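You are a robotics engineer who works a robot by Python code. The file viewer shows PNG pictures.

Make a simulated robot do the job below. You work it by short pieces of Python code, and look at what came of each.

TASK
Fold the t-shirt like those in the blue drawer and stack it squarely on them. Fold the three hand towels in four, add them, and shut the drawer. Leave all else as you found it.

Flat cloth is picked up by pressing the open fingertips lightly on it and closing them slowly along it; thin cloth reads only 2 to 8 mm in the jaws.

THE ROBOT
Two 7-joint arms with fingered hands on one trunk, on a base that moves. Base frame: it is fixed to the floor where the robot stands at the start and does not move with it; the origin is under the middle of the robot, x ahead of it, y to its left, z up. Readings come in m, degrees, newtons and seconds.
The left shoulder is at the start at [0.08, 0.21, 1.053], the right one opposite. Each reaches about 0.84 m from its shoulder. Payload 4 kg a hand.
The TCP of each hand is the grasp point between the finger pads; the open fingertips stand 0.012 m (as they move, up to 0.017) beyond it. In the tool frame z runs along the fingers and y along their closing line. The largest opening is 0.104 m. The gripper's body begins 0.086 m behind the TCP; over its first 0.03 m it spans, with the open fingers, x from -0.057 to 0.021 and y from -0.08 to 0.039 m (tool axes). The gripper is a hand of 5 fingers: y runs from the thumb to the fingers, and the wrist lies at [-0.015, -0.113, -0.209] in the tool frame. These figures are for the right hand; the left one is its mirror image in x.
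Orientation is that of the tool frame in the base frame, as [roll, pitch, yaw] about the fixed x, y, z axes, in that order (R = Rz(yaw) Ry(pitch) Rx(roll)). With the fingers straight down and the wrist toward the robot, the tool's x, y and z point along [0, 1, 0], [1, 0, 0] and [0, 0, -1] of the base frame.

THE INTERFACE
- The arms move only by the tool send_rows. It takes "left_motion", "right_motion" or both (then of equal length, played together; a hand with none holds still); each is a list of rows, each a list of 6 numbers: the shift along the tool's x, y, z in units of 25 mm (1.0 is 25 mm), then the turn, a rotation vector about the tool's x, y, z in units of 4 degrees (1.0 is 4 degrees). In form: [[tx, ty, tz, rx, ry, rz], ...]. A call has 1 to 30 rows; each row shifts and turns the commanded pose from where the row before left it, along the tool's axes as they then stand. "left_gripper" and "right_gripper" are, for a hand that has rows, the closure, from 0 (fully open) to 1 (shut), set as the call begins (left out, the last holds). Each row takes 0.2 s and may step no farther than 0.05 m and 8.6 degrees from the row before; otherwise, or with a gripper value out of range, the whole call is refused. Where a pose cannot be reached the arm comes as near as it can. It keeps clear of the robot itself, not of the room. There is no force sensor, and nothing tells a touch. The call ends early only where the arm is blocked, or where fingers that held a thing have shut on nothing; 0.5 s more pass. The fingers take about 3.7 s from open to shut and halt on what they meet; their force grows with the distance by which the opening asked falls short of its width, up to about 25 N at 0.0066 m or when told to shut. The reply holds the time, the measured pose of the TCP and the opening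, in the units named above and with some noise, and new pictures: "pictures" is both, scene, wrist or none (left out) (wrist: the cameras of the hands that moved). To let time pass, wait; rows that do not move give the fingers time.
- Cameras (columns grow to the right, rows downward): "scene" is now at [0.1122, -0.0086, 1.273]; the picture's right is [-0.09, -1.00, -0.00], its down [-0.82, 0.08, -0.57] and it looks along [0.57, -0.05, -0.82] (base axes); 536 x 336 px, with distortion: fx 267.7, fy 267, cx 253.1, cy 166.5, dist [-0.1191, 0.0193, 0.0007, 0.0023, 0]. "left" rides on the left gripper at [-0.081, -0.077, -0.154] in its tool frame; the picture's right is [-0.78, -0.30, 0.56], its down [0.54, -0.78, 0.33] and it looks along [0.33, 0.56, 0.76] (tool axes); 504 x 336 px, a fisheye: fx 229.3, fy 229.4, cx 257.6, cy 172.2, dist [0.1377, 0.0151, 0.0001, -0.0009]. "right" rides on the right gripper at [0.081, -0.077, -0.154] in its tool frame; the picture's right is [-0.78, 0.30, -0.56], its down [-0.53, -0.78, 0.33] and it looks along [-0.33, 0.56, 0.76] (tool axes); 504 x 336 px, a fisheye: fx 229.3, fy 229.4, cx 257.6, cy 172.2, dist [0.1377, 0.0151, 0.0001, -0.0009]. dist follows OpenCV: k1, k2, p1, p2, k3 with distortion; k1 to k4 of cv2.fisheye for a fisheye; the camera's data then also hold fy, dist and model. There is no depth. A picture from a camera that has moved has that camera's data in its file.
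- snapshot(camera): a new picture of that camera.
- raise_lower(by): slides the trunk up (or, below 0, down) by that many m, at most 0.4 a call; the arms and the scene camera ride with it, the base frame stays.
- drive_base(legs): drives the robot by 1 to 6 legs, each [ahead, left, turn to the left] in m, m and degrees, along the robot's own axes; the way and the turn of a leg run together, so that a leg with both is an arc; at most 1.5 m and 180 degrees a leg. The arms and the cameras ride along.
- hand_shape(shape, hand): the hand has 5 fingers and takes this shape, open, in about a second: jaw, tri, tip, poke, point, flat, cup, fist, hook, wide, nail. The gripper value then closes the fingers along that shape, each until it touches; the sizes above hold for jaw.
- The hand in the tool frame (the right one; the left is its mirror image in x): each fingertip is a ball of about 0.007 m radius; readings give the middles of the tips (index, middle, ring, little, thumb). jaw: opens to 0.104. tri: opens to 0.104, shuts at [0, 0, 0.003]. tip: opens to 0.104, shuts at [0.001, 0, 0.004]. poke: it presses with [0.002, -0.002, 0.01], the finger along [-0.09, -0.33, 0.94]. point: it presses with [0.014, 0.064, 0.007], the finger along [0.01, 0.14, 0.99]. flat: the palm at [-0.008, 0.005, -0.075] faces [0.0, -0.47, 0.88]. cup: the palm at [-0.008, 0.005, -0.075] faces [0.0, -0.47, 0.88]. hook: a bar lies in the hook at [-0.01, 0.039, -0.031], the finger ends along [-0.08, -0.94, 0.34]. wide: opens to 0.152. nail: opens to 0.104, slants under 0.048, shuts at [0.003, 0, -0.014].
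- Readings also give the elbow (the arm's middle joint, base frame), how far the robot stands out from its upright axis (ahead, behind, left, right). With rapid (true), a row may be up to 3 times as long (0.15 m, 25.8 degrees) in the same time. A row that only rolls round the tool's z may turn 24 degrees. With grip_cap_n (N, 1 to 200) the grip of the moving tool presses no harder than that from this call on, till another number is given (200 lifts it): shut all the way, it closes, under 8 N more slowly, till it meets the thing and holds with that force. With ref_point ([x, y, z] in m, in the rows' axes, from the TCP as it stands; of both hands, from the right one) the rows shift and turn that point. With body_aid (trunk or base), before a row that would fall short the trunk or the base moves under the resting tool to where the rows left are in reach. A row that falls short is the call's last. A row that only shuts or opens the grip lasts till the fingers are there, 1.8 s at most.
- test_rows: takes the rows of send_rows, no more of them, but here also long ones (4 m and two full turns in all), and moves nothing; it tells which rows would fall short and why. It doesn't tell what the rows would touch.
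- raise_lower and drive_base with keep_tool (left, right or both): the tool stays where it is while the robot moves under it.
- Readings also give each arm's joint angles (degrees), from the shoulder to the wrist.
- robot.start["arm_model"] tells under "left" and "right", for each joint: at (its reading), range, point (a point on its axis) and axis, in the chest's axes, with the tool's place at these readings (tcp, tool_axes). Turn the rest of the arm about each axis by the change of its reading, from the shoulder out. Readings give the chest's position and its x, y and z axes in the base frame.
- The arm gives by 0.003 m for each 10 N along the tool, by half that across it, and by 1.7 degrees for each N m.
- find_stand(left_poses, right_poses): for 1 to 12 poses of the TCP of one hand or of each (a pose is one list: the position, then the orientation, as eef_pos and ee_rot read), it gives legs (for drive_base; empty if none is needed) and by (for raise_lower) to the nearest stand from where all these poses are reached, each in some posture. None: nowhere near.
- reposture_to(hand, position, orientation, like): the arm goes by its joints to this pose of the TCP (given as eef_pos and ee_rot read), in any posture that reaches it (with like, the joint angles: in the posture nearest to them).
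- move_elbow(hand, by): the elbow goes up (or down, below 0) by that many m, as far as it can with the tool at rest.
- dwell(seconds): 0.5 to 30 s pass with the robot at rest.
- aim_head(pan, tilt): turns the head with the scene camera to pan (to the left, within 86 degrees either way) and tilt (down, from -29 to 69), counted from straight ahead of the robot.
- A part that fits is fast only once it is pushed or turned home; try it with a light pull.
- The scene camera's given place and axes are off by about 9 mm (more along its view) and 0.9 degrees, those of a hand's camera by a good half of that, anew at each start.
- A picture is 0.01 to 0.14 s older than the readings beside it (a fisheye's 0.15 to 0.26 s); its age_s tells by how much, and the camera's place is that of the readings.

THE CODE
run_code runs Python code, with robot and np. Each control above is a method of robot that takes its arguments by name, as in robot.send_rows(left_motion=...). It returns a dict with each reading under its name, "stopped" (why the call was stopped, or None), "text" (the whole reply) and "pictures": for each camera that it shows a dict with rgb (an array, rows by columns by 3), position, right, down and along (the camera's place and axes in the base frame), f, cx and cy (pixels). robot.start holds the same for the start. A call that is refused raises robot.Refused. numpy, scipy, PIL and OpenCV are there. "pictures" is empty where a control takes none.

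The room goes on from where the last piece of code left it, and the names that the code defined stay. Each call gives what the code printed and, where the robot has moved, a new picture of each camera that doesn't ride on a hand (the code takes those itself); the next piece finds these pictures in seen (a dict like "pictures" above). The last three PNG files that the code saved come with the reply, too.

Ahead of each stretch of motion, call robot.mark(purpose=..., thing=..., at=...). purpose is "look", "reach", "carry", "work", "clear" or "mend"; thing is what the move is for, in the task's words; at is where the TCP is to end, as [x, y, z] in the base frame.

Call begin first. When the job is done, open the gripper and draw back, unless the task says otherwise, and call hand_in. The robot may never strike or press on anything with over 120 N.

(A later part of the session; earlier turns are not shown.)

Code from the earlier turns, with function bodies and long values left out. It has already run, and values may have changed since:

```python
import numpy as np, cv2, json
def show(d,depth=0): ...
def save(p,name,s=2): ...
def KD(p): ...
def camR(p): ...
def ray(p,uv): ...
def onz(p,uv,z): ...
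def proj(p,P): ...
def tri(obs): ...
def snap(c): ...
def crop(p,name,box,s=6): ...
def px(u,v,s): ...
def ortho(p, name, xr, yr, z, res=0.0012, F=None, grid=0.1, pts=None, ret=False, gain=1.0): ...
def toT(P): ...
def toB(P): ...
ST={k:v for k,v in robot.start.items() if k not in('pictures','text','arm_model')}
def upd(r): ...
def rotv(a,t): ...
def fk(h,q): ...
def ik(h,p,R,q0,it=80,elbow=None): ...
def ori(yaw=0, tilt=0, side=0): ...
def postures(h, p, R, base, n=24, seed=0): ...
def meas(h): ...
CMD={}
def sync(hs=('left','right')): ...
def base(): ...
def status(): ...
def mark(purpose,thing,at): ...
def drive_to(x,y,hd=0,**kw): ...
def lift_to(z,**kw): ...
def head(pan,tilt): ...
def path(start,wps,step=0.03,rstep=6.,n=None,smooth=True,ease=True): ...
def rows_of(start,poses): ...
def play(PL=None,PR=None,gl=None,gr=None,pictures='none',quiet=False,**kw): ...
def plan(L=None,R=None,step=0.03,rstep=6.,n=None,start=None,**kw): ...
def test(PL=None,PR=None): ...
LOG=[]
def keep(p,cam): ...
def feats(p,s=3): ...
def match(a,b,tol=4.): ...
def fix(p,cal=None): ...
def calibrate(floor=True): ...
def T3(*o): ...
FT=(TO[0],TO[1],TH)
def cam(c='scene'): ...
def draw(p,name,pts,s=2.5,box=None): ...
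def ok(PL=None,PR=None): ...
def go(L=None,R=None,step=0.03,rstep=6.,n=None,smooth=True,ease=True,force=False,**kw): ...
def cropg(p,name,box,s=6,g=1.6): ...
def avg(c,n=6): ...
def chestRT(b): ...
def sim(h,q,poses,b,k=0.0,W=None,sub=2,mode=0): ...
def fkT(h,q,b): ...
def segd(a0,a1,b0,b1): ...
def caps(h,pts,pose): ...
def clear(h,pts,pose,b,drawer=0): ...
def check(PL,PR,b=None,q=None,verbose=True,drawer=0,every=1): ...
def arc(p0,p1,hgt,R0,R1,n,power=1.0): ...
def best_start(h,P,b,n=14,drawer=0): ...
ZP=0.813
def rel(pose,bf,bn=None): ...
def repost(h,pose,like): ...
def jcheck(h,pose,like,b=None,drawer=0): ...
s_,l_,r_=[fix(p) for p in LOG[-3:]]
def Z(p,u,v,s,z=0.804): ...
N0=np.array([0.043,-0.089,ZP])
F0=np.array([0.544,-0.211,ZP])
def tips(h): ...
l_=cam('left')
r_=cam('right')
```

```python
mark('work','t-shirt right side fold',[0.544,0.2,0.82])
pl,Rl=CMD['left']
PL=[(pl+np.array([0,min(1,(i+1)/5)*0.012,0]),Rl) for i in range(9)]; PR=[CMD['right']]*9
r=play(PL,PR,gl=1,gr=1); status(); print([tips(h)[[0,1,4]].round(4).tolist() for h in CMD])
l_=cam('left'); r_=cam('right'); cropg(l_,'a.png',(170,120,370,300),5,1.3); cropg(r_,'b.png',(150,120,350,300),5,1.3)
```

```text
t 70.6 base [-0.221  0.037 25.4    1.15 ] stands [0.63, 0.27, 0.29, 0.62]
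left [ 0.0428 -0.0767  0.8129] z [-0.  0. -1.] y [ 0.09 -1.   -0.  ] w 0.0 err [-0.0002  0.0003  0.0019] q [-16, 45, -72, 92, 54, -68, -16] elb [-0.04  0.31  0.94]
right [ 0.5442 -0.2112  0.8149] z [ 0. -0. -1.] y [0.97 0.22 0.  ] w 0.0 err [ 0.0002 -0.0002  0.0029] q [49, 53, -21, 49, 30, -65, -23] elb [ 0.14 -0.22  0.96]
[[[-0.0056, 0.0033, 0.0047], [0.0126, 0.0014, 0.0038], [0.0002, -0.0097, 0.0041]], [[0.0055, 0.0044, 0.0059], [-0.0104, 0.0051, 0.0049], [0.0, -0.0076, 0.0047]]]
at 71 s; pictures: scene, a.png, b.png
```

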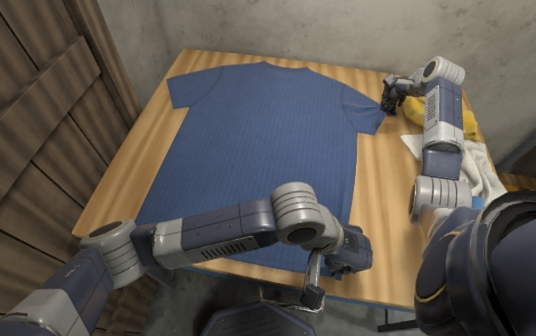

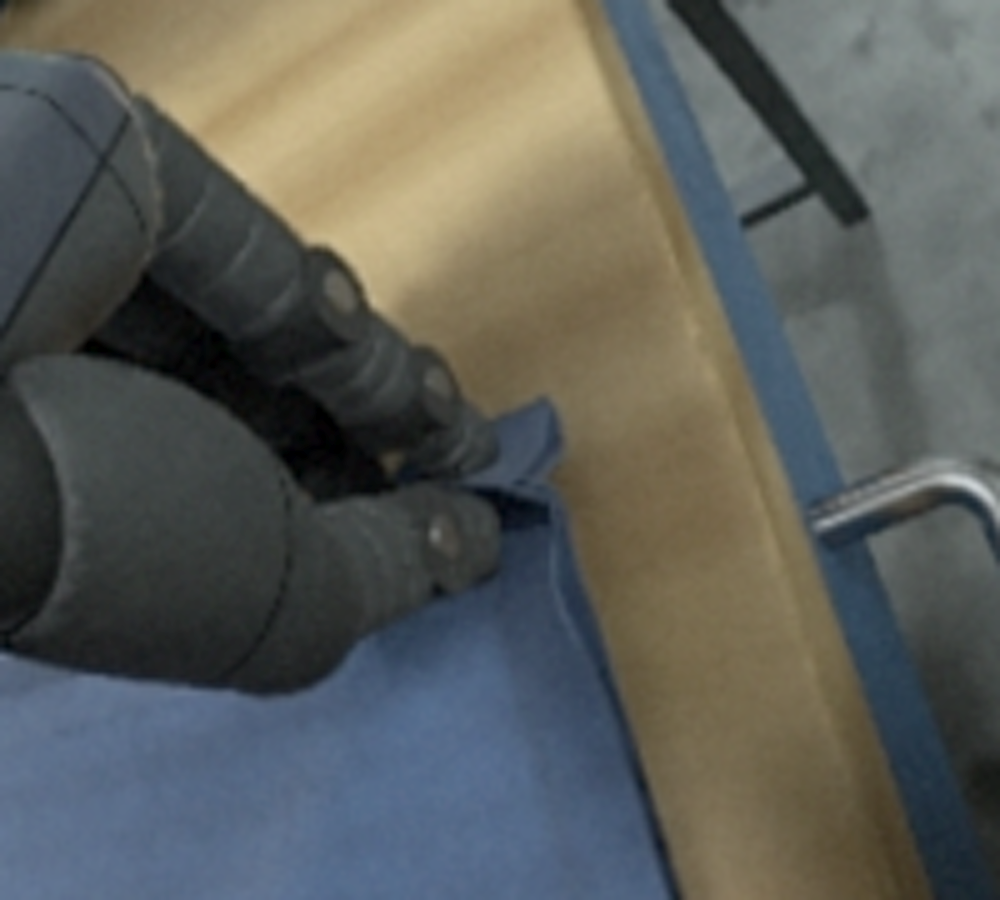

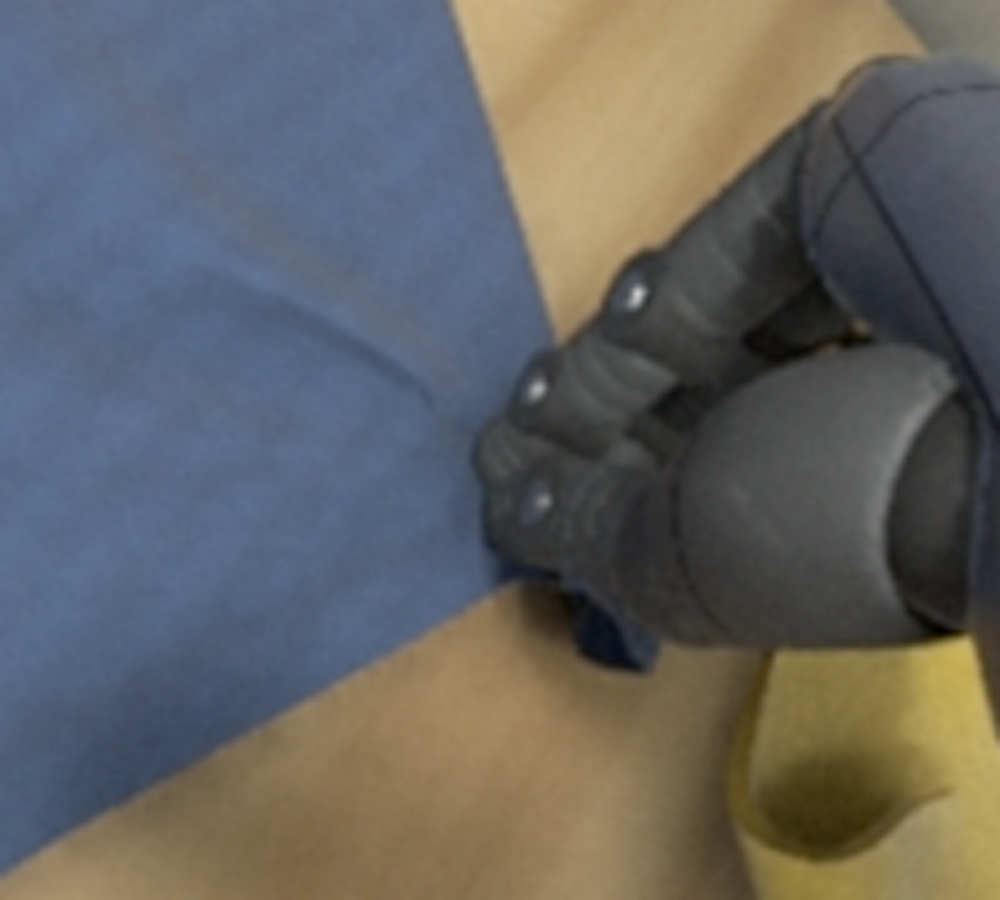

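```python
n=16
FR=arc(CMD['right'][0]+[0,0,0.003],[0.546,0.204,0.822],0.165,ori(13),ori(22,10),n)
FL=arc(CMD['left'][0]+[0,0,0.003],[0.043,0.070,0.822],0.058,ori(-85),ori(-85,35),n)
o=check(FL,FR); assert ok(FL,FR)
r=play(FL[:8],FR[:8]); status()
save(cam('scene'),'a.png',2.5); save(cam('left'),'b.png',2); save(cam('right'),'c.png',2)
```

```text
left {'err': 0.0, 'wall': 0.135, 'tab': 0.033, 'trunk': 0.026, 'marg': 32, 'dq': 6, 'q': [54, 10, -83, 99, 81, -83, -77], 'elb': [-0.25, 0.315, 0.855]}
right {'err': 0.0, 'wall': 0.171, 'tab': 0.055, 'trunk': 0.235, 'marg': 34, 'dq': 6, 'q': [7, 59, -32, 37, 13, -46, 20], 'elb': [0.179, -0.051, 0.983]}
arms 0.066
t 73.0 base [-0.221  0.037 25.4    1.15 ] stands [0.72, 0.27, 0.33, 0.44]
left [ 0.043  -0.0029  0.8752] z [ 0.02 -0.3  -0.95] y [ 0.09 -0.95  0.3 ] w 0.0 err [ 0.      0.0006 -0.0008] q [12, 35, -73, 109, 67, -69, -34] elb [-0.12  0.38  0.9 ]
right [ 0.5445 -0.0041  0.9823] z [ 0.08  0.02 -1.  ] y [0.95 0.3  0.09] w 0.0 err [-0.0005 -0.0006 -0.0012] q [31, 64, -25, 64, 24, -81, 3] elb [ 0.2  -0.15  1.  ]
at 73 s; pictures: scene, a.png, b.png, c.png
```

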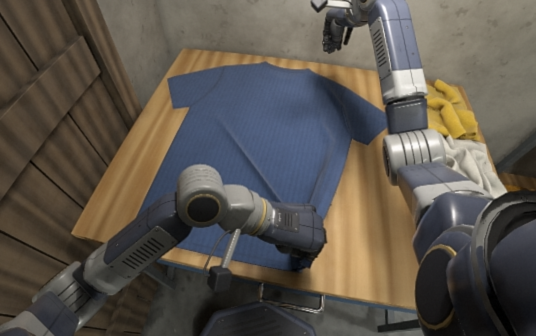

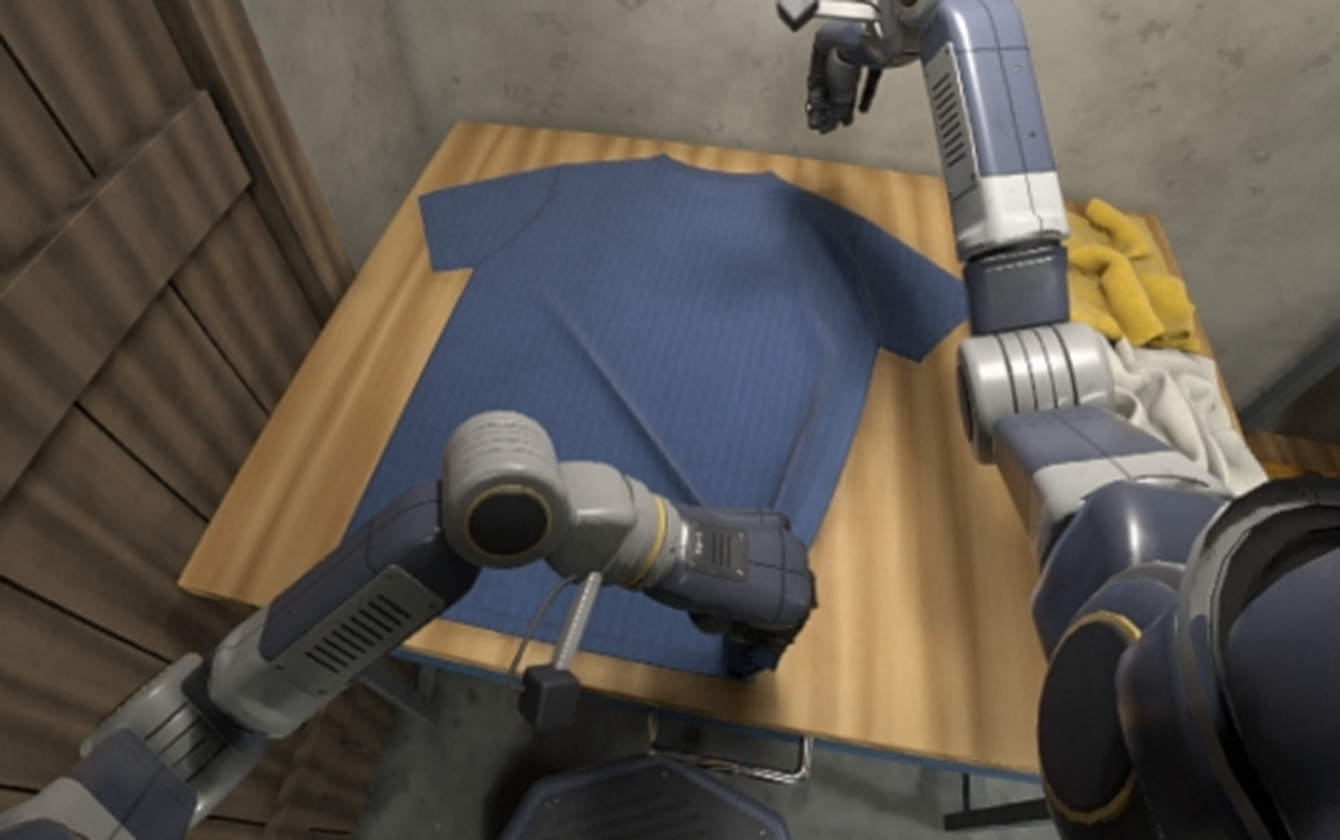

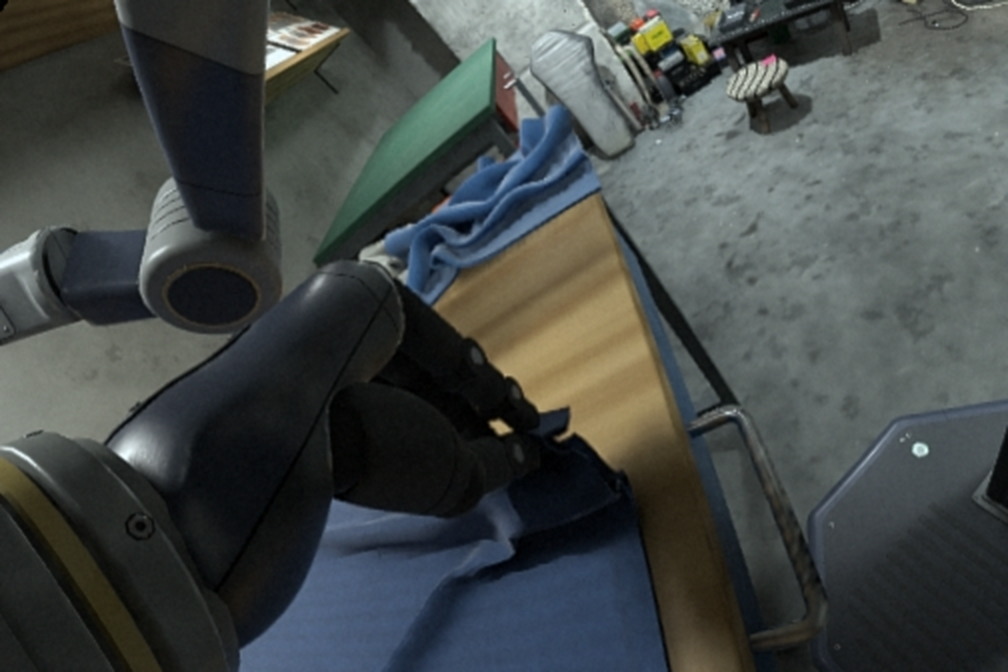

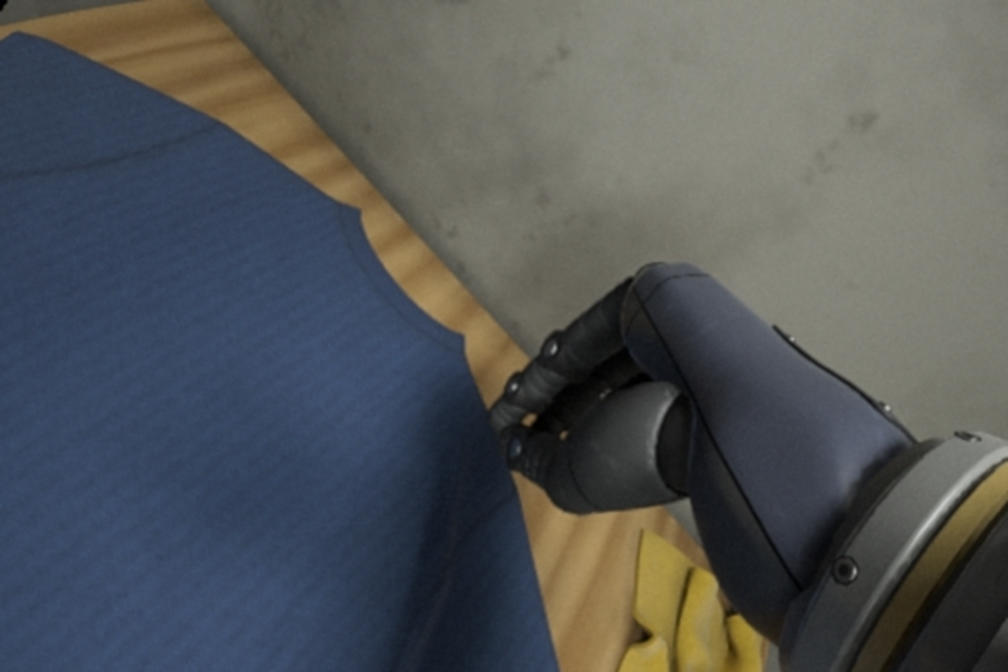

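```python
s_=fix(LOG[-3])
ortho(s_,'a.png',(-0.05,0.8),(-0.35,0.55),0.804,F=FT,res=0.0008,grid=0.05,gain=1.2)
print(tips('left'),tips('right'))
```

```text
[[-0.0074  0.0039  0.0054]
 [ 0.0133 -0.0009  0.0029]
 [ 0.0266  0.0003  0.0006]
 [ 0.0417  0.0026 -0.0112]
 [-0.0013 -0.0087  0.0035]] [[ 0.0063  0.0054  0.0047]
 [-0.0117  0.0027  0.0034]
 [-0.0271  0.0042  0.0001]
 [-0.0436  0.0055 -0.012 ]
 [-0.0002 -0.0035  0.0011]]
at 73 s; pictures: a.png
```

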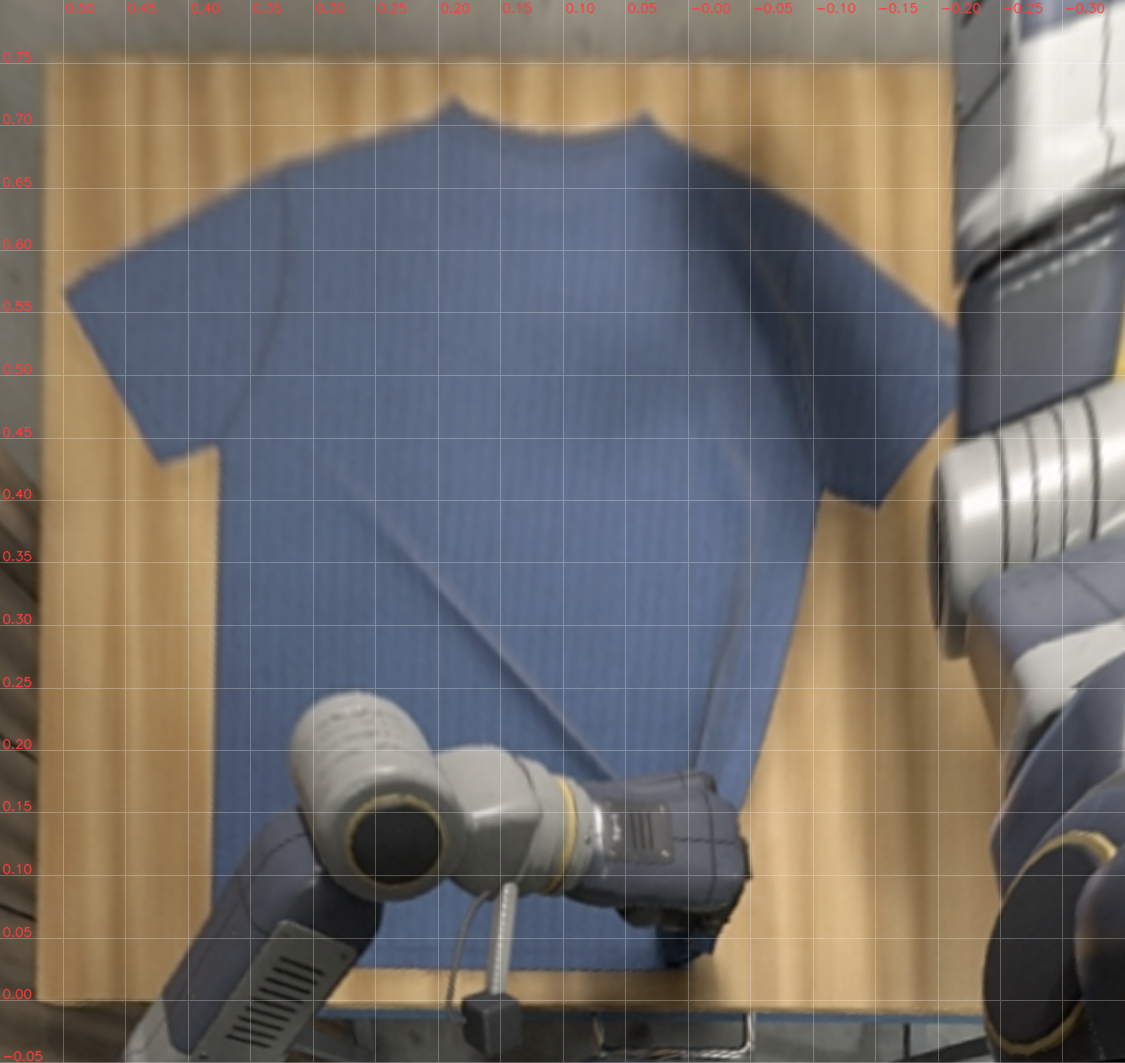

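```python
mark('mend','t-shirt right sleeve',[0.505,-0.193,0.813])
P=plan(R=[([0.51,-0.17,0.90],ori(45)),([0.505,-0.193,0.845],ori(51))],step=0.04,rstep=7)
o=check(*P)
r=play(*P,gr=0.55); status()
r_=cam('right'); save(r_,'b.png',2)
ortho(r_,'a.png',(0.35,0.65),(-0.3,0.0),0.804,F=FT,res=0.0004,grid=0.05,gain=1.3)
```

```text
left {'err': 0.0, 'wall': 0.135, 'tab': 0.098, 'trunk': 0.037, 'marg': 38, 'dq': 0, 'q': [12, 35, -73, 109, 67, -69, -34], 'elb': [-0.121, 0.377, 0.9]}
right {'err': 0.0, 'wall': 0.178, 'tab': 0.083, 'trunk': 0.288, 'marg': 29, 'dq': 10, 'q': [52, 59, -20, 43, 50, -83, -62], 'elb': [0.159, -0.234, 0.982]}
arms 0.096
t 75.2 base [-0.221  0.037 25.4    1.15 ] stands [0.63, 0.27, 0.33, 0.64]
left [ 0.0431 -0.0025  0.8751] z [ 0.02 -0.3  -0.95] y [ 0.09 -0.95  0.3 ] w 0.0 err [ 0.0001  0.001  -0.0009] q [12, 35, -73, 109, 67, -70, -34] elb [-0.13  0.38  0.9 ]
right [ 0.5054 -0.1937  0.8435] z [ 0. -0. -1.] y [ 0.63  0.78 -0.  ] w 0.0464 err [ 0.0004 -0.0007 -0.0015] q [52, 59, -20, 44, 50, -83, -62] elb [ 0.16 -0.23  0.98]
at 75 s; pictures: scene, b.png, a.png
```

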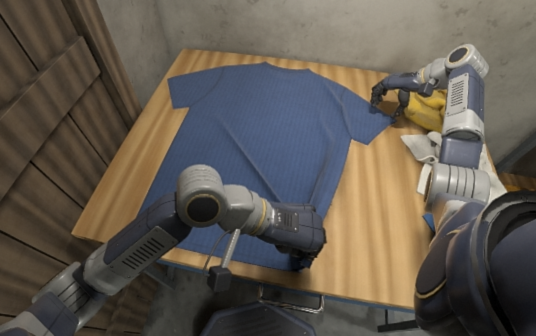

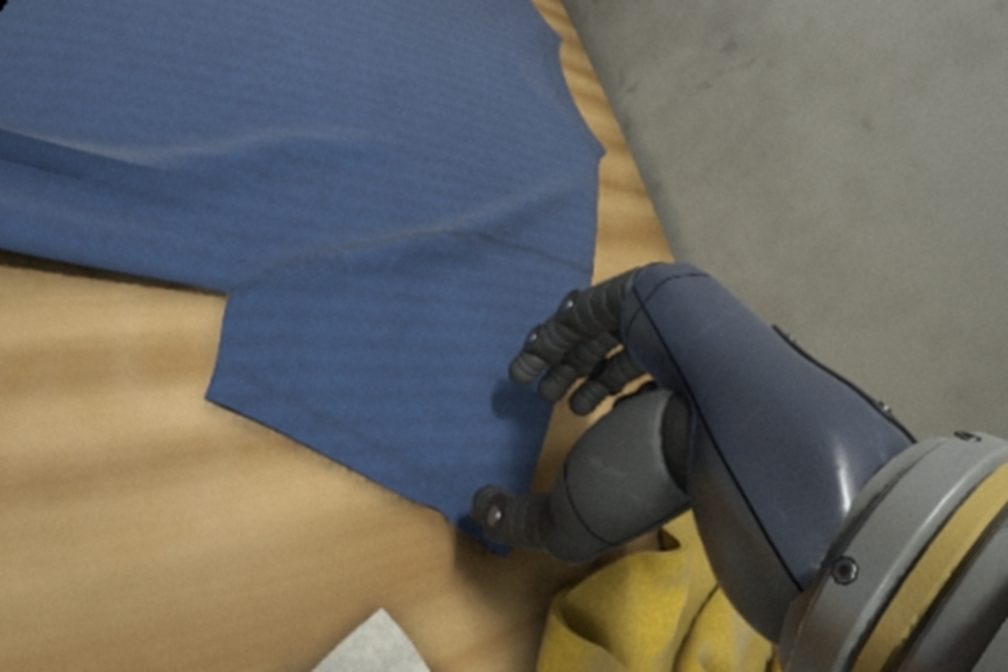

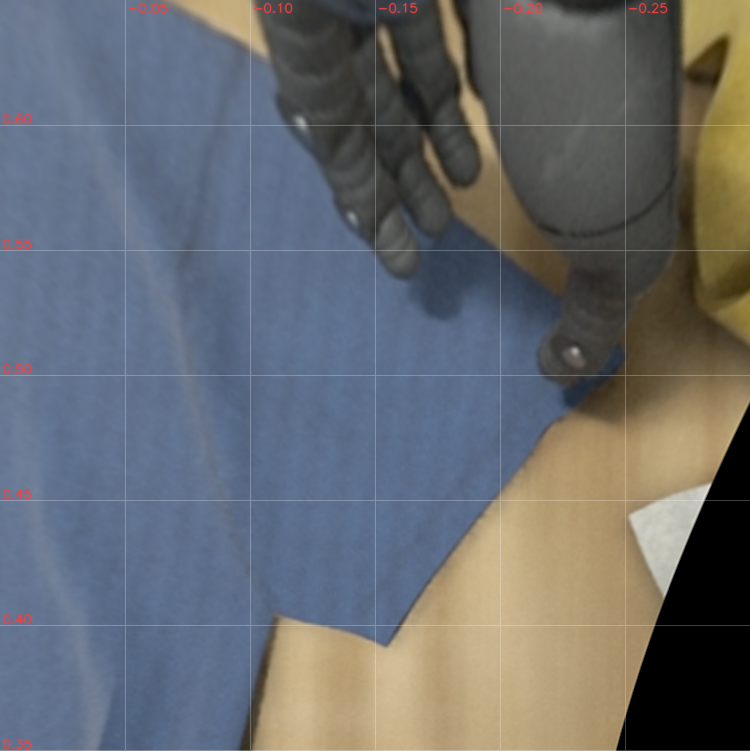

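```python
G=np.array([0.505,-0.193,0.812])
r=go(R=[(G+[0,0,0.006],None),(G,None)],n=4,smooth=False); print((meas('right')[0]-CMD['right'][0]).round(4))
R=CMD['right'][1]
t0=ST['time_s']
r=play(PR=[(G+R[:,1]*0.015*min(1,(i+1)/10),R) for i in range(12)],gr=1,grip_cap_n=7); status(); print(tips('right'),ST['time_s']-t0)
r_=cam('right'); cropg(r_,'b.png',(150,120,350,300),5,1.5)
```

```text
[ 0.0005 -0.0007  0.0019]
t 79.3 base [-0.221  0.037 25.4    1.151] stands [0.62, 0.27, 0.33, 0.64]
left [ 0.0426 -0.0031  0.875 ] z [ 0.02 -0.3  -0.95] y [ 0.09 -0.95  0.3 ] w 0.0 err [-0.0004  0.0004 -0.001 ] q [12, 35, -73, 108, 67, -69, -34] elb [-0.12  0.38  0.9 ]
right [ 0.5149 -0.1826  0.8148] z [ 0.   -0.01 -1.  ] y [ 0.63  0.78 -0.  ] w 0.0 err [ 0.0005 -0.0013  0.0028] q [50, 59, -20, 38, 50, -78, -65] elb [ 0.16 -0.22  0.98]
[[ 0.0057  0.0048  0.0037]
 [-0.0108  0.0031  0.0046]
 [-0.0265 -0.0009 -0.0002]
 [-0.0417  0.0025 -0.0119]
 [-0.0017 -0.0117  0.0047]] 2.799999999999997
at 79 s; pictures: scene, b.png
```

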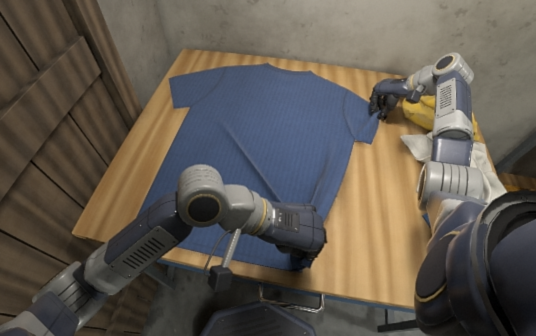

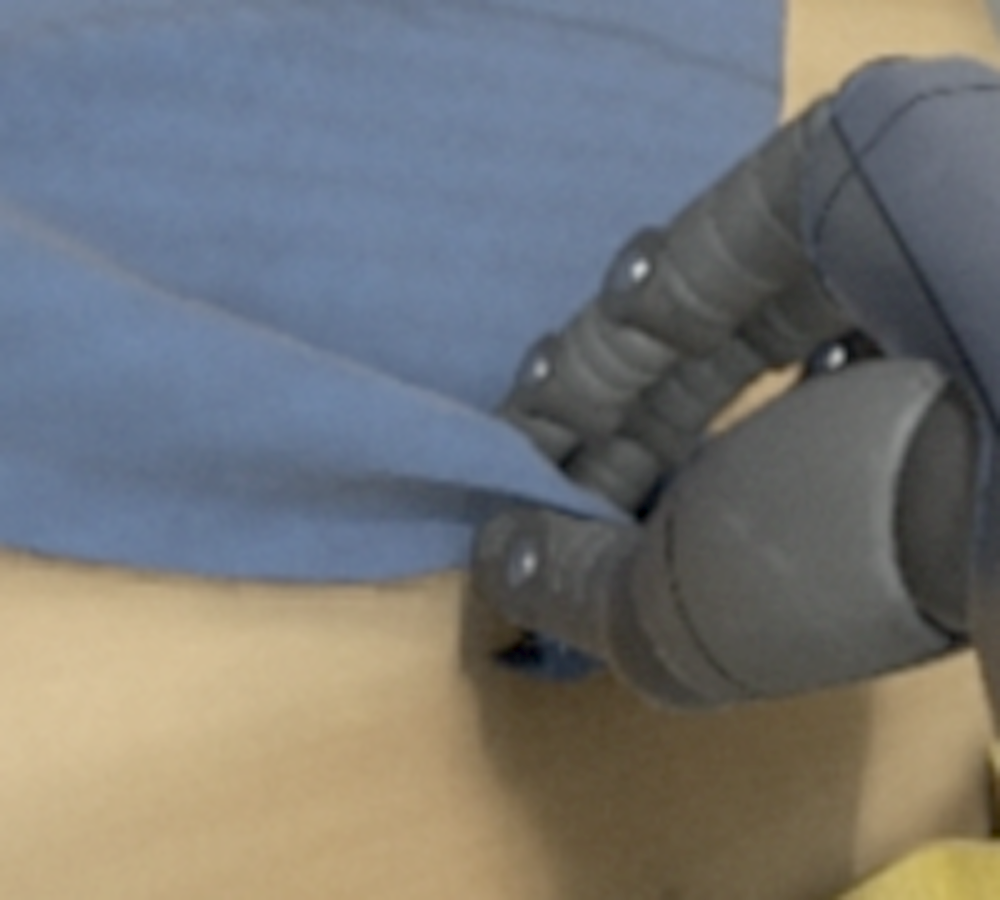

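```python
mark('work','t-shirt right side fold',[0.54,0.15,0.82])
FR=arc(CMD['right'][0]+[0,0,0.003],[0.542,0.152,0.822],0.14,ori(51),ori(45,10),16)
o=check([FL[7]]*8+FL[8:],FR); assert ok([FL[7]]*8+FL[8:],FR)
r=play(PR=FR[:8],gr=1,grip_cap_n=15); status(); print(tips('right')[[0,1,4]])
save(cam('scene'),'a.png',2.5); save(cam('right'),'c.png',2)
```

```text
left {'err': 0.0, 'wall': 0.132, 'tab': 0.033, 'trunk': 0.038, 'marg': 33, 'dq': 6, 'q': [54, 12, -85, 99, 82, -82, -77], 'elb': [-0.25, 0.322, 0.856]}
right {'err': 0.0, 'wall': 0.179, 'tab': 0.055, 'trunk': 0.245, 'marg': 30, 'dq': 5, 'q': [17, 57, -25, 40, 41, -50, -28], 'elb': [0.179, -0.092, 0.972]}
arms 0.102
t 81.4 base [-0.221  0.037 25.4    1.15 ] stands [0.7, 0.27, 0.33, 0.49]
left [ 0.0432 -0.0035  0.8748] z [ 0.02 -0.3  -0.95] y [ 0.09 -0.95  0.3 ] w 0.0 err [ 0.0002  0.     -0.0012] q [12, 35, -73, 108, 67, -69, -34] elb [-0.12  0.38  0.9 ]
right [ 0.5278 -0.0154  0.9579] z [ 0.06  0.06 -1.  ] y [0.66 0.74 0.09] w 0.0 err [-0.0004 -0.0007 -0.0006] q [36, 64, -21, 56, 46, -83, -34] elb [ 0.2  -0.17  1.  ]
[[ 0.0057  0.0042  0.005 ]
 [-0.0121  0.0032  0.0047]
 [ 0.0003 -0.0099  0.0037]]
at 82 s; pictures: scene, a.png, c.png
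```

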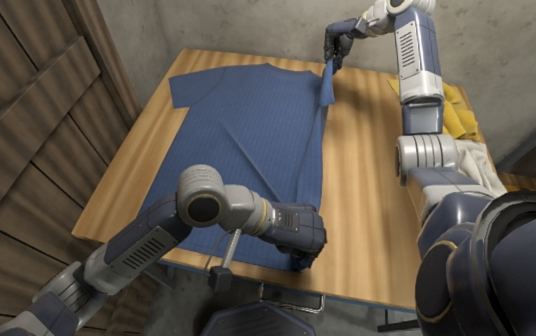

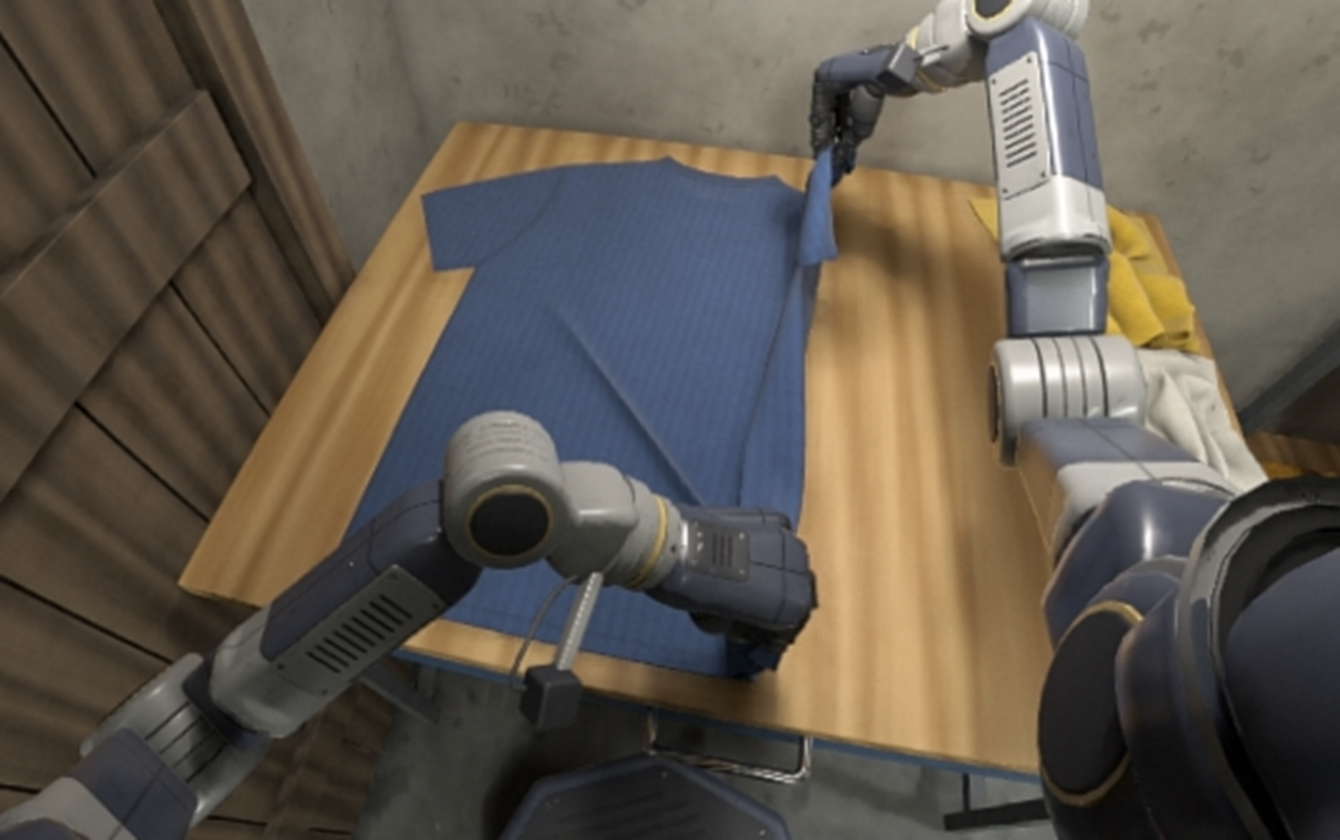

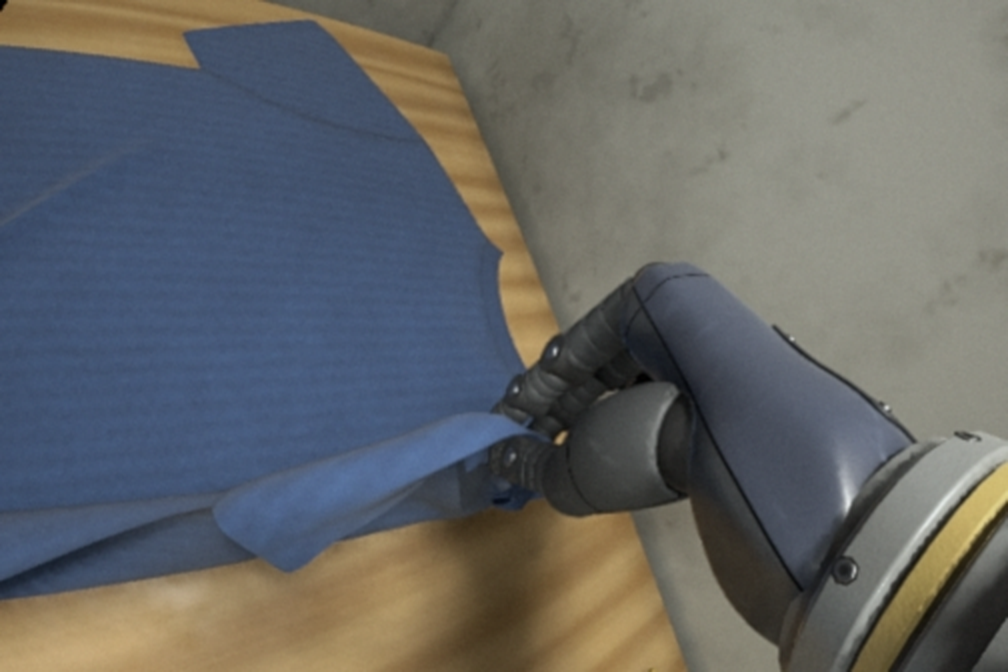

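```python
r=play(FL[8:],FR[8:]); status()
s_=cam('scene'); save(s_,'a.png',2.5); save(cam('right'),'c.png',2)
ortho(s_,'b.png',(-0.05,0.8),(-0.25,0.55),0.806,F=FT,res=0.0009,grid=0.05,gain=1.2)
```

```text
t 84.5 base [-0.221  0.037 25.4    1.15 ] stands [0.78, 0.27, 0.34, 0.35]
left [0.0427 0.07   0.8223] z [ 0.06 -0.58 -0.82] y [ 0.07 -0.81  0.58] w 0.0 err [-0.0003 -0.      0.0003] q [55, 12, -85, 99, 82, -82, -77] elb [-0.25  0.32  0.86]
right [0.541  0.1519 0.8221] z [ 0.12  0.12 -0.99] y [0.7  0.7  0.17] w 0.0 err [-0.001  -0.0001  0.0001] q [17, 56, -23, 41, 39, -51, -28] elb [ 0.18 -0.09  0.97]
at 85 s; pictures: scene, a.png, c.png, b.png
```

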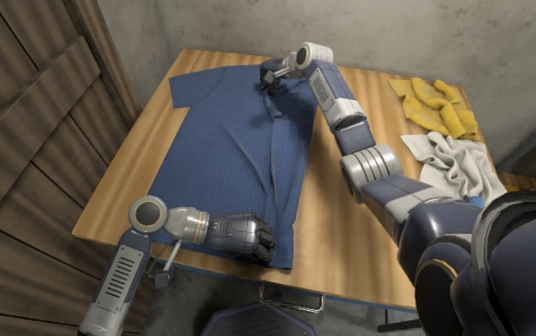

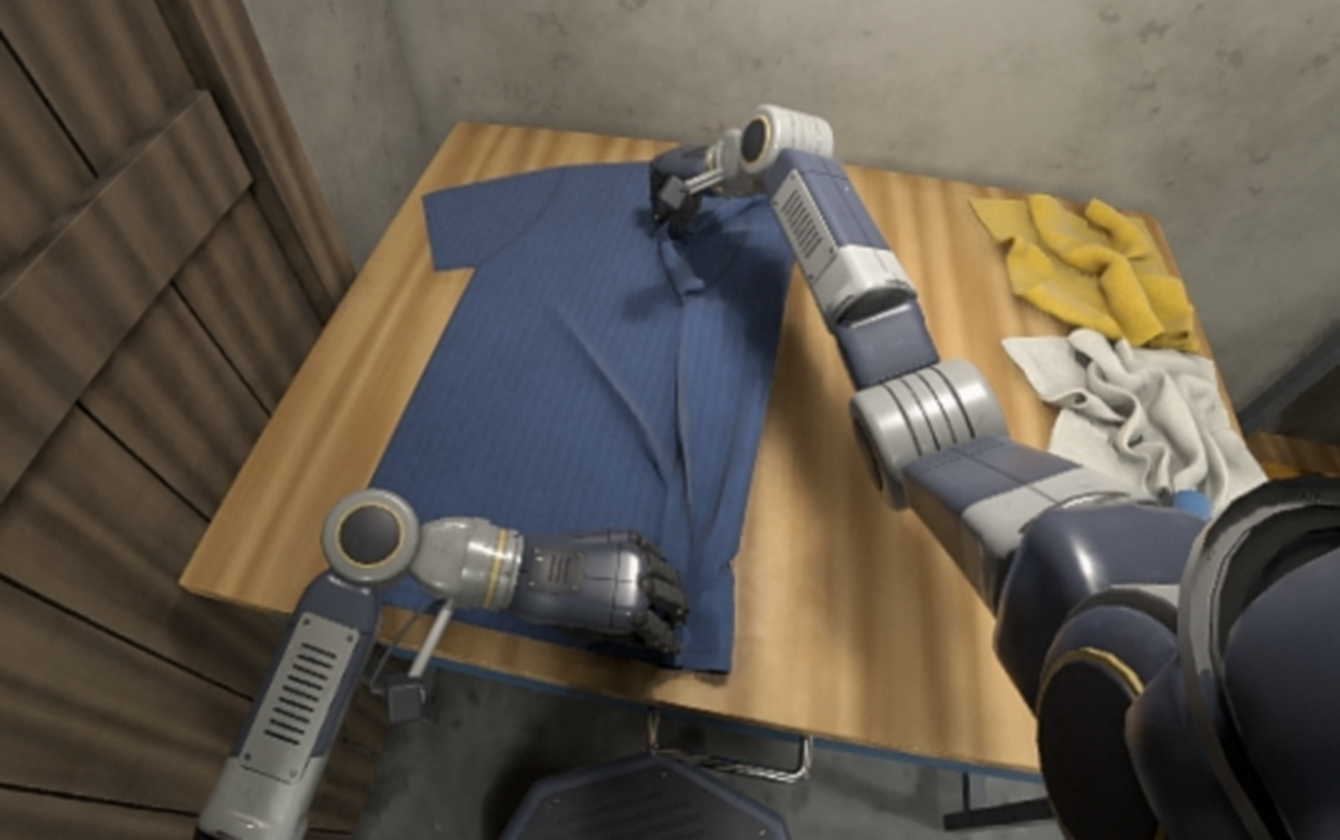

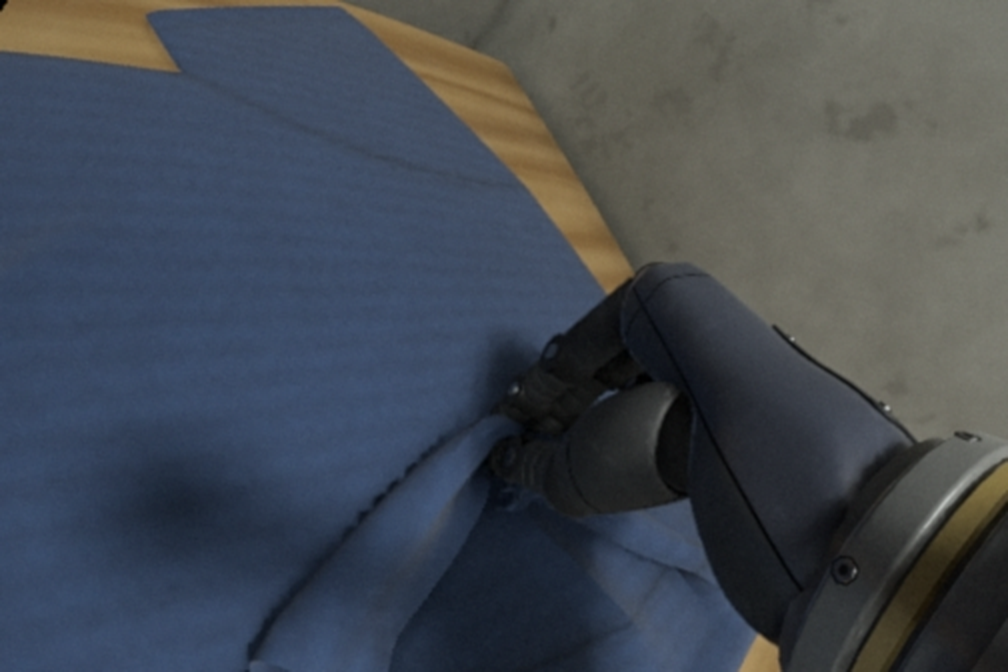

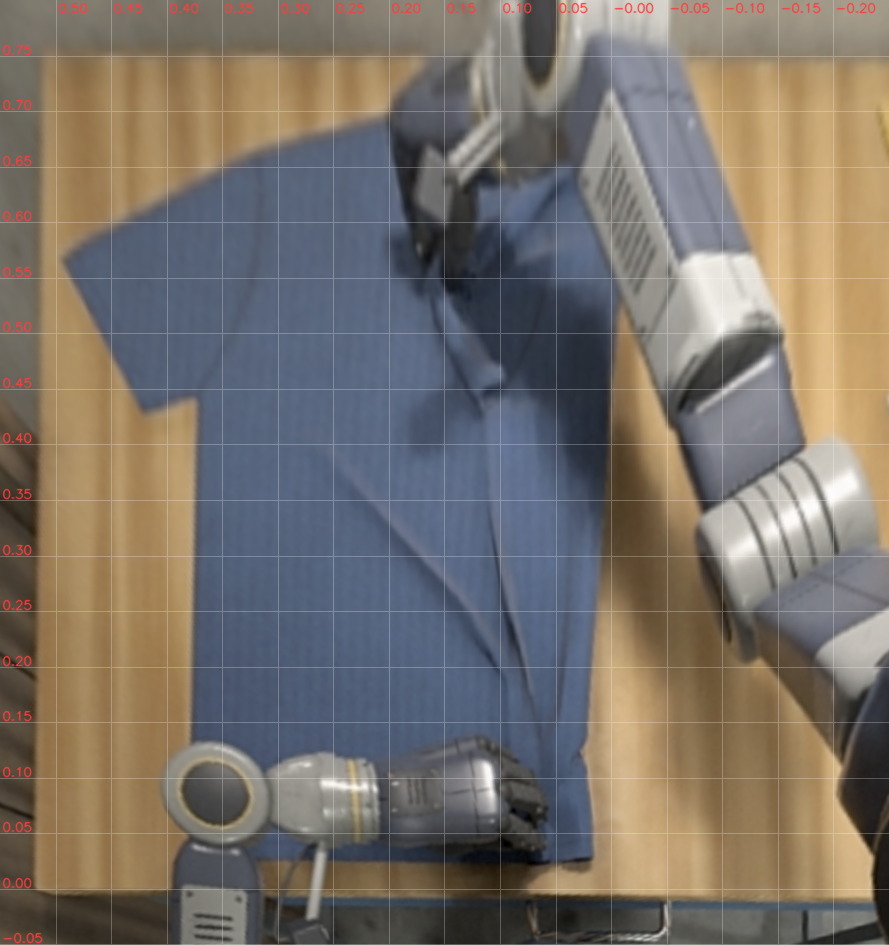

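```python
mark('clear','t-shirt right side',[0.45,0.15,0.92])
pl,Rl=CMD['left']; pr,Rr=CMD['right']
PL=path(CMD['left'],[(pl+[0,0.012,0.012],None)],n=6); PR=path(CMD['right'],[(pr+[0,0.012,0.004],None)],n=6)
r=play(PL,PR,gl=0.6,gr=0.6,grip_cap_n=200)
P=plan(L=[(pl+[0,0.04,0.05],ori(-85,25)),([0.10,0.2,0.93],ori(-55,10))],R=[(pr+[0,0.02,0.04],None),([0.42,0.02,0.93],ori(45,0))],step=0.035)
o=check(*P); r=play(*P); status()
s_=cam('scene'); save(s_,'a.png',2.5); save(cam('right'),'c.png',2)
ortho(s_,'b.png',(-0.05,0.8),(-0.25,0.55),0.806,F=FT,res=0.0009,grid=0.05,gain=1.2)
```

```text
left {'err': 0.0, 'wall': 0.059, 'tab': 0.06, 'trunk': 0.108, 'marg': 29, 'dq': 9, 'q': [40, 44, -65, 117, 71, -83, -22], 'elb': [-0.173, 0.453, 0.929]}
right {'err': 0.0, 'wall': 0.179, 'tab': 0.076, 'trunk': 0.244, 'marg': 21, 'dq': 9, 'q': [35, 48, -25, 85, 37, -94, -18], 'elb': [0.147, -0.163, 0.938]}
arms 0.144
t 89.4 base [-0.221  0.037 25.4    1.15 ] stands [0.64, 0.27, 0.42, 0.4]
left [0.0995 0.2009 0.9284] z [ 0.1  -0.14 -0.98] y [ 0.57 -0.81  0.18] w 0.0432 err [-0.0005  0.0009 -0.0016] q [40, 43, -64, 117, 71, -84, -22] elb [-0.18  0.45  0.93]
right [0.4198 0.0188 0.9281] z [-0. -0. -1.] y [ 0.7   0.71 -0.  ] w 0.0418 err [-0.0002 -0.0012 -0.0019] q [36, 48, -25, 86, 38, -94, -18] elb [ 0.15 -0.17  0.94]
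at 89 s; pictures: scene, a.png, c.png, b.png
```

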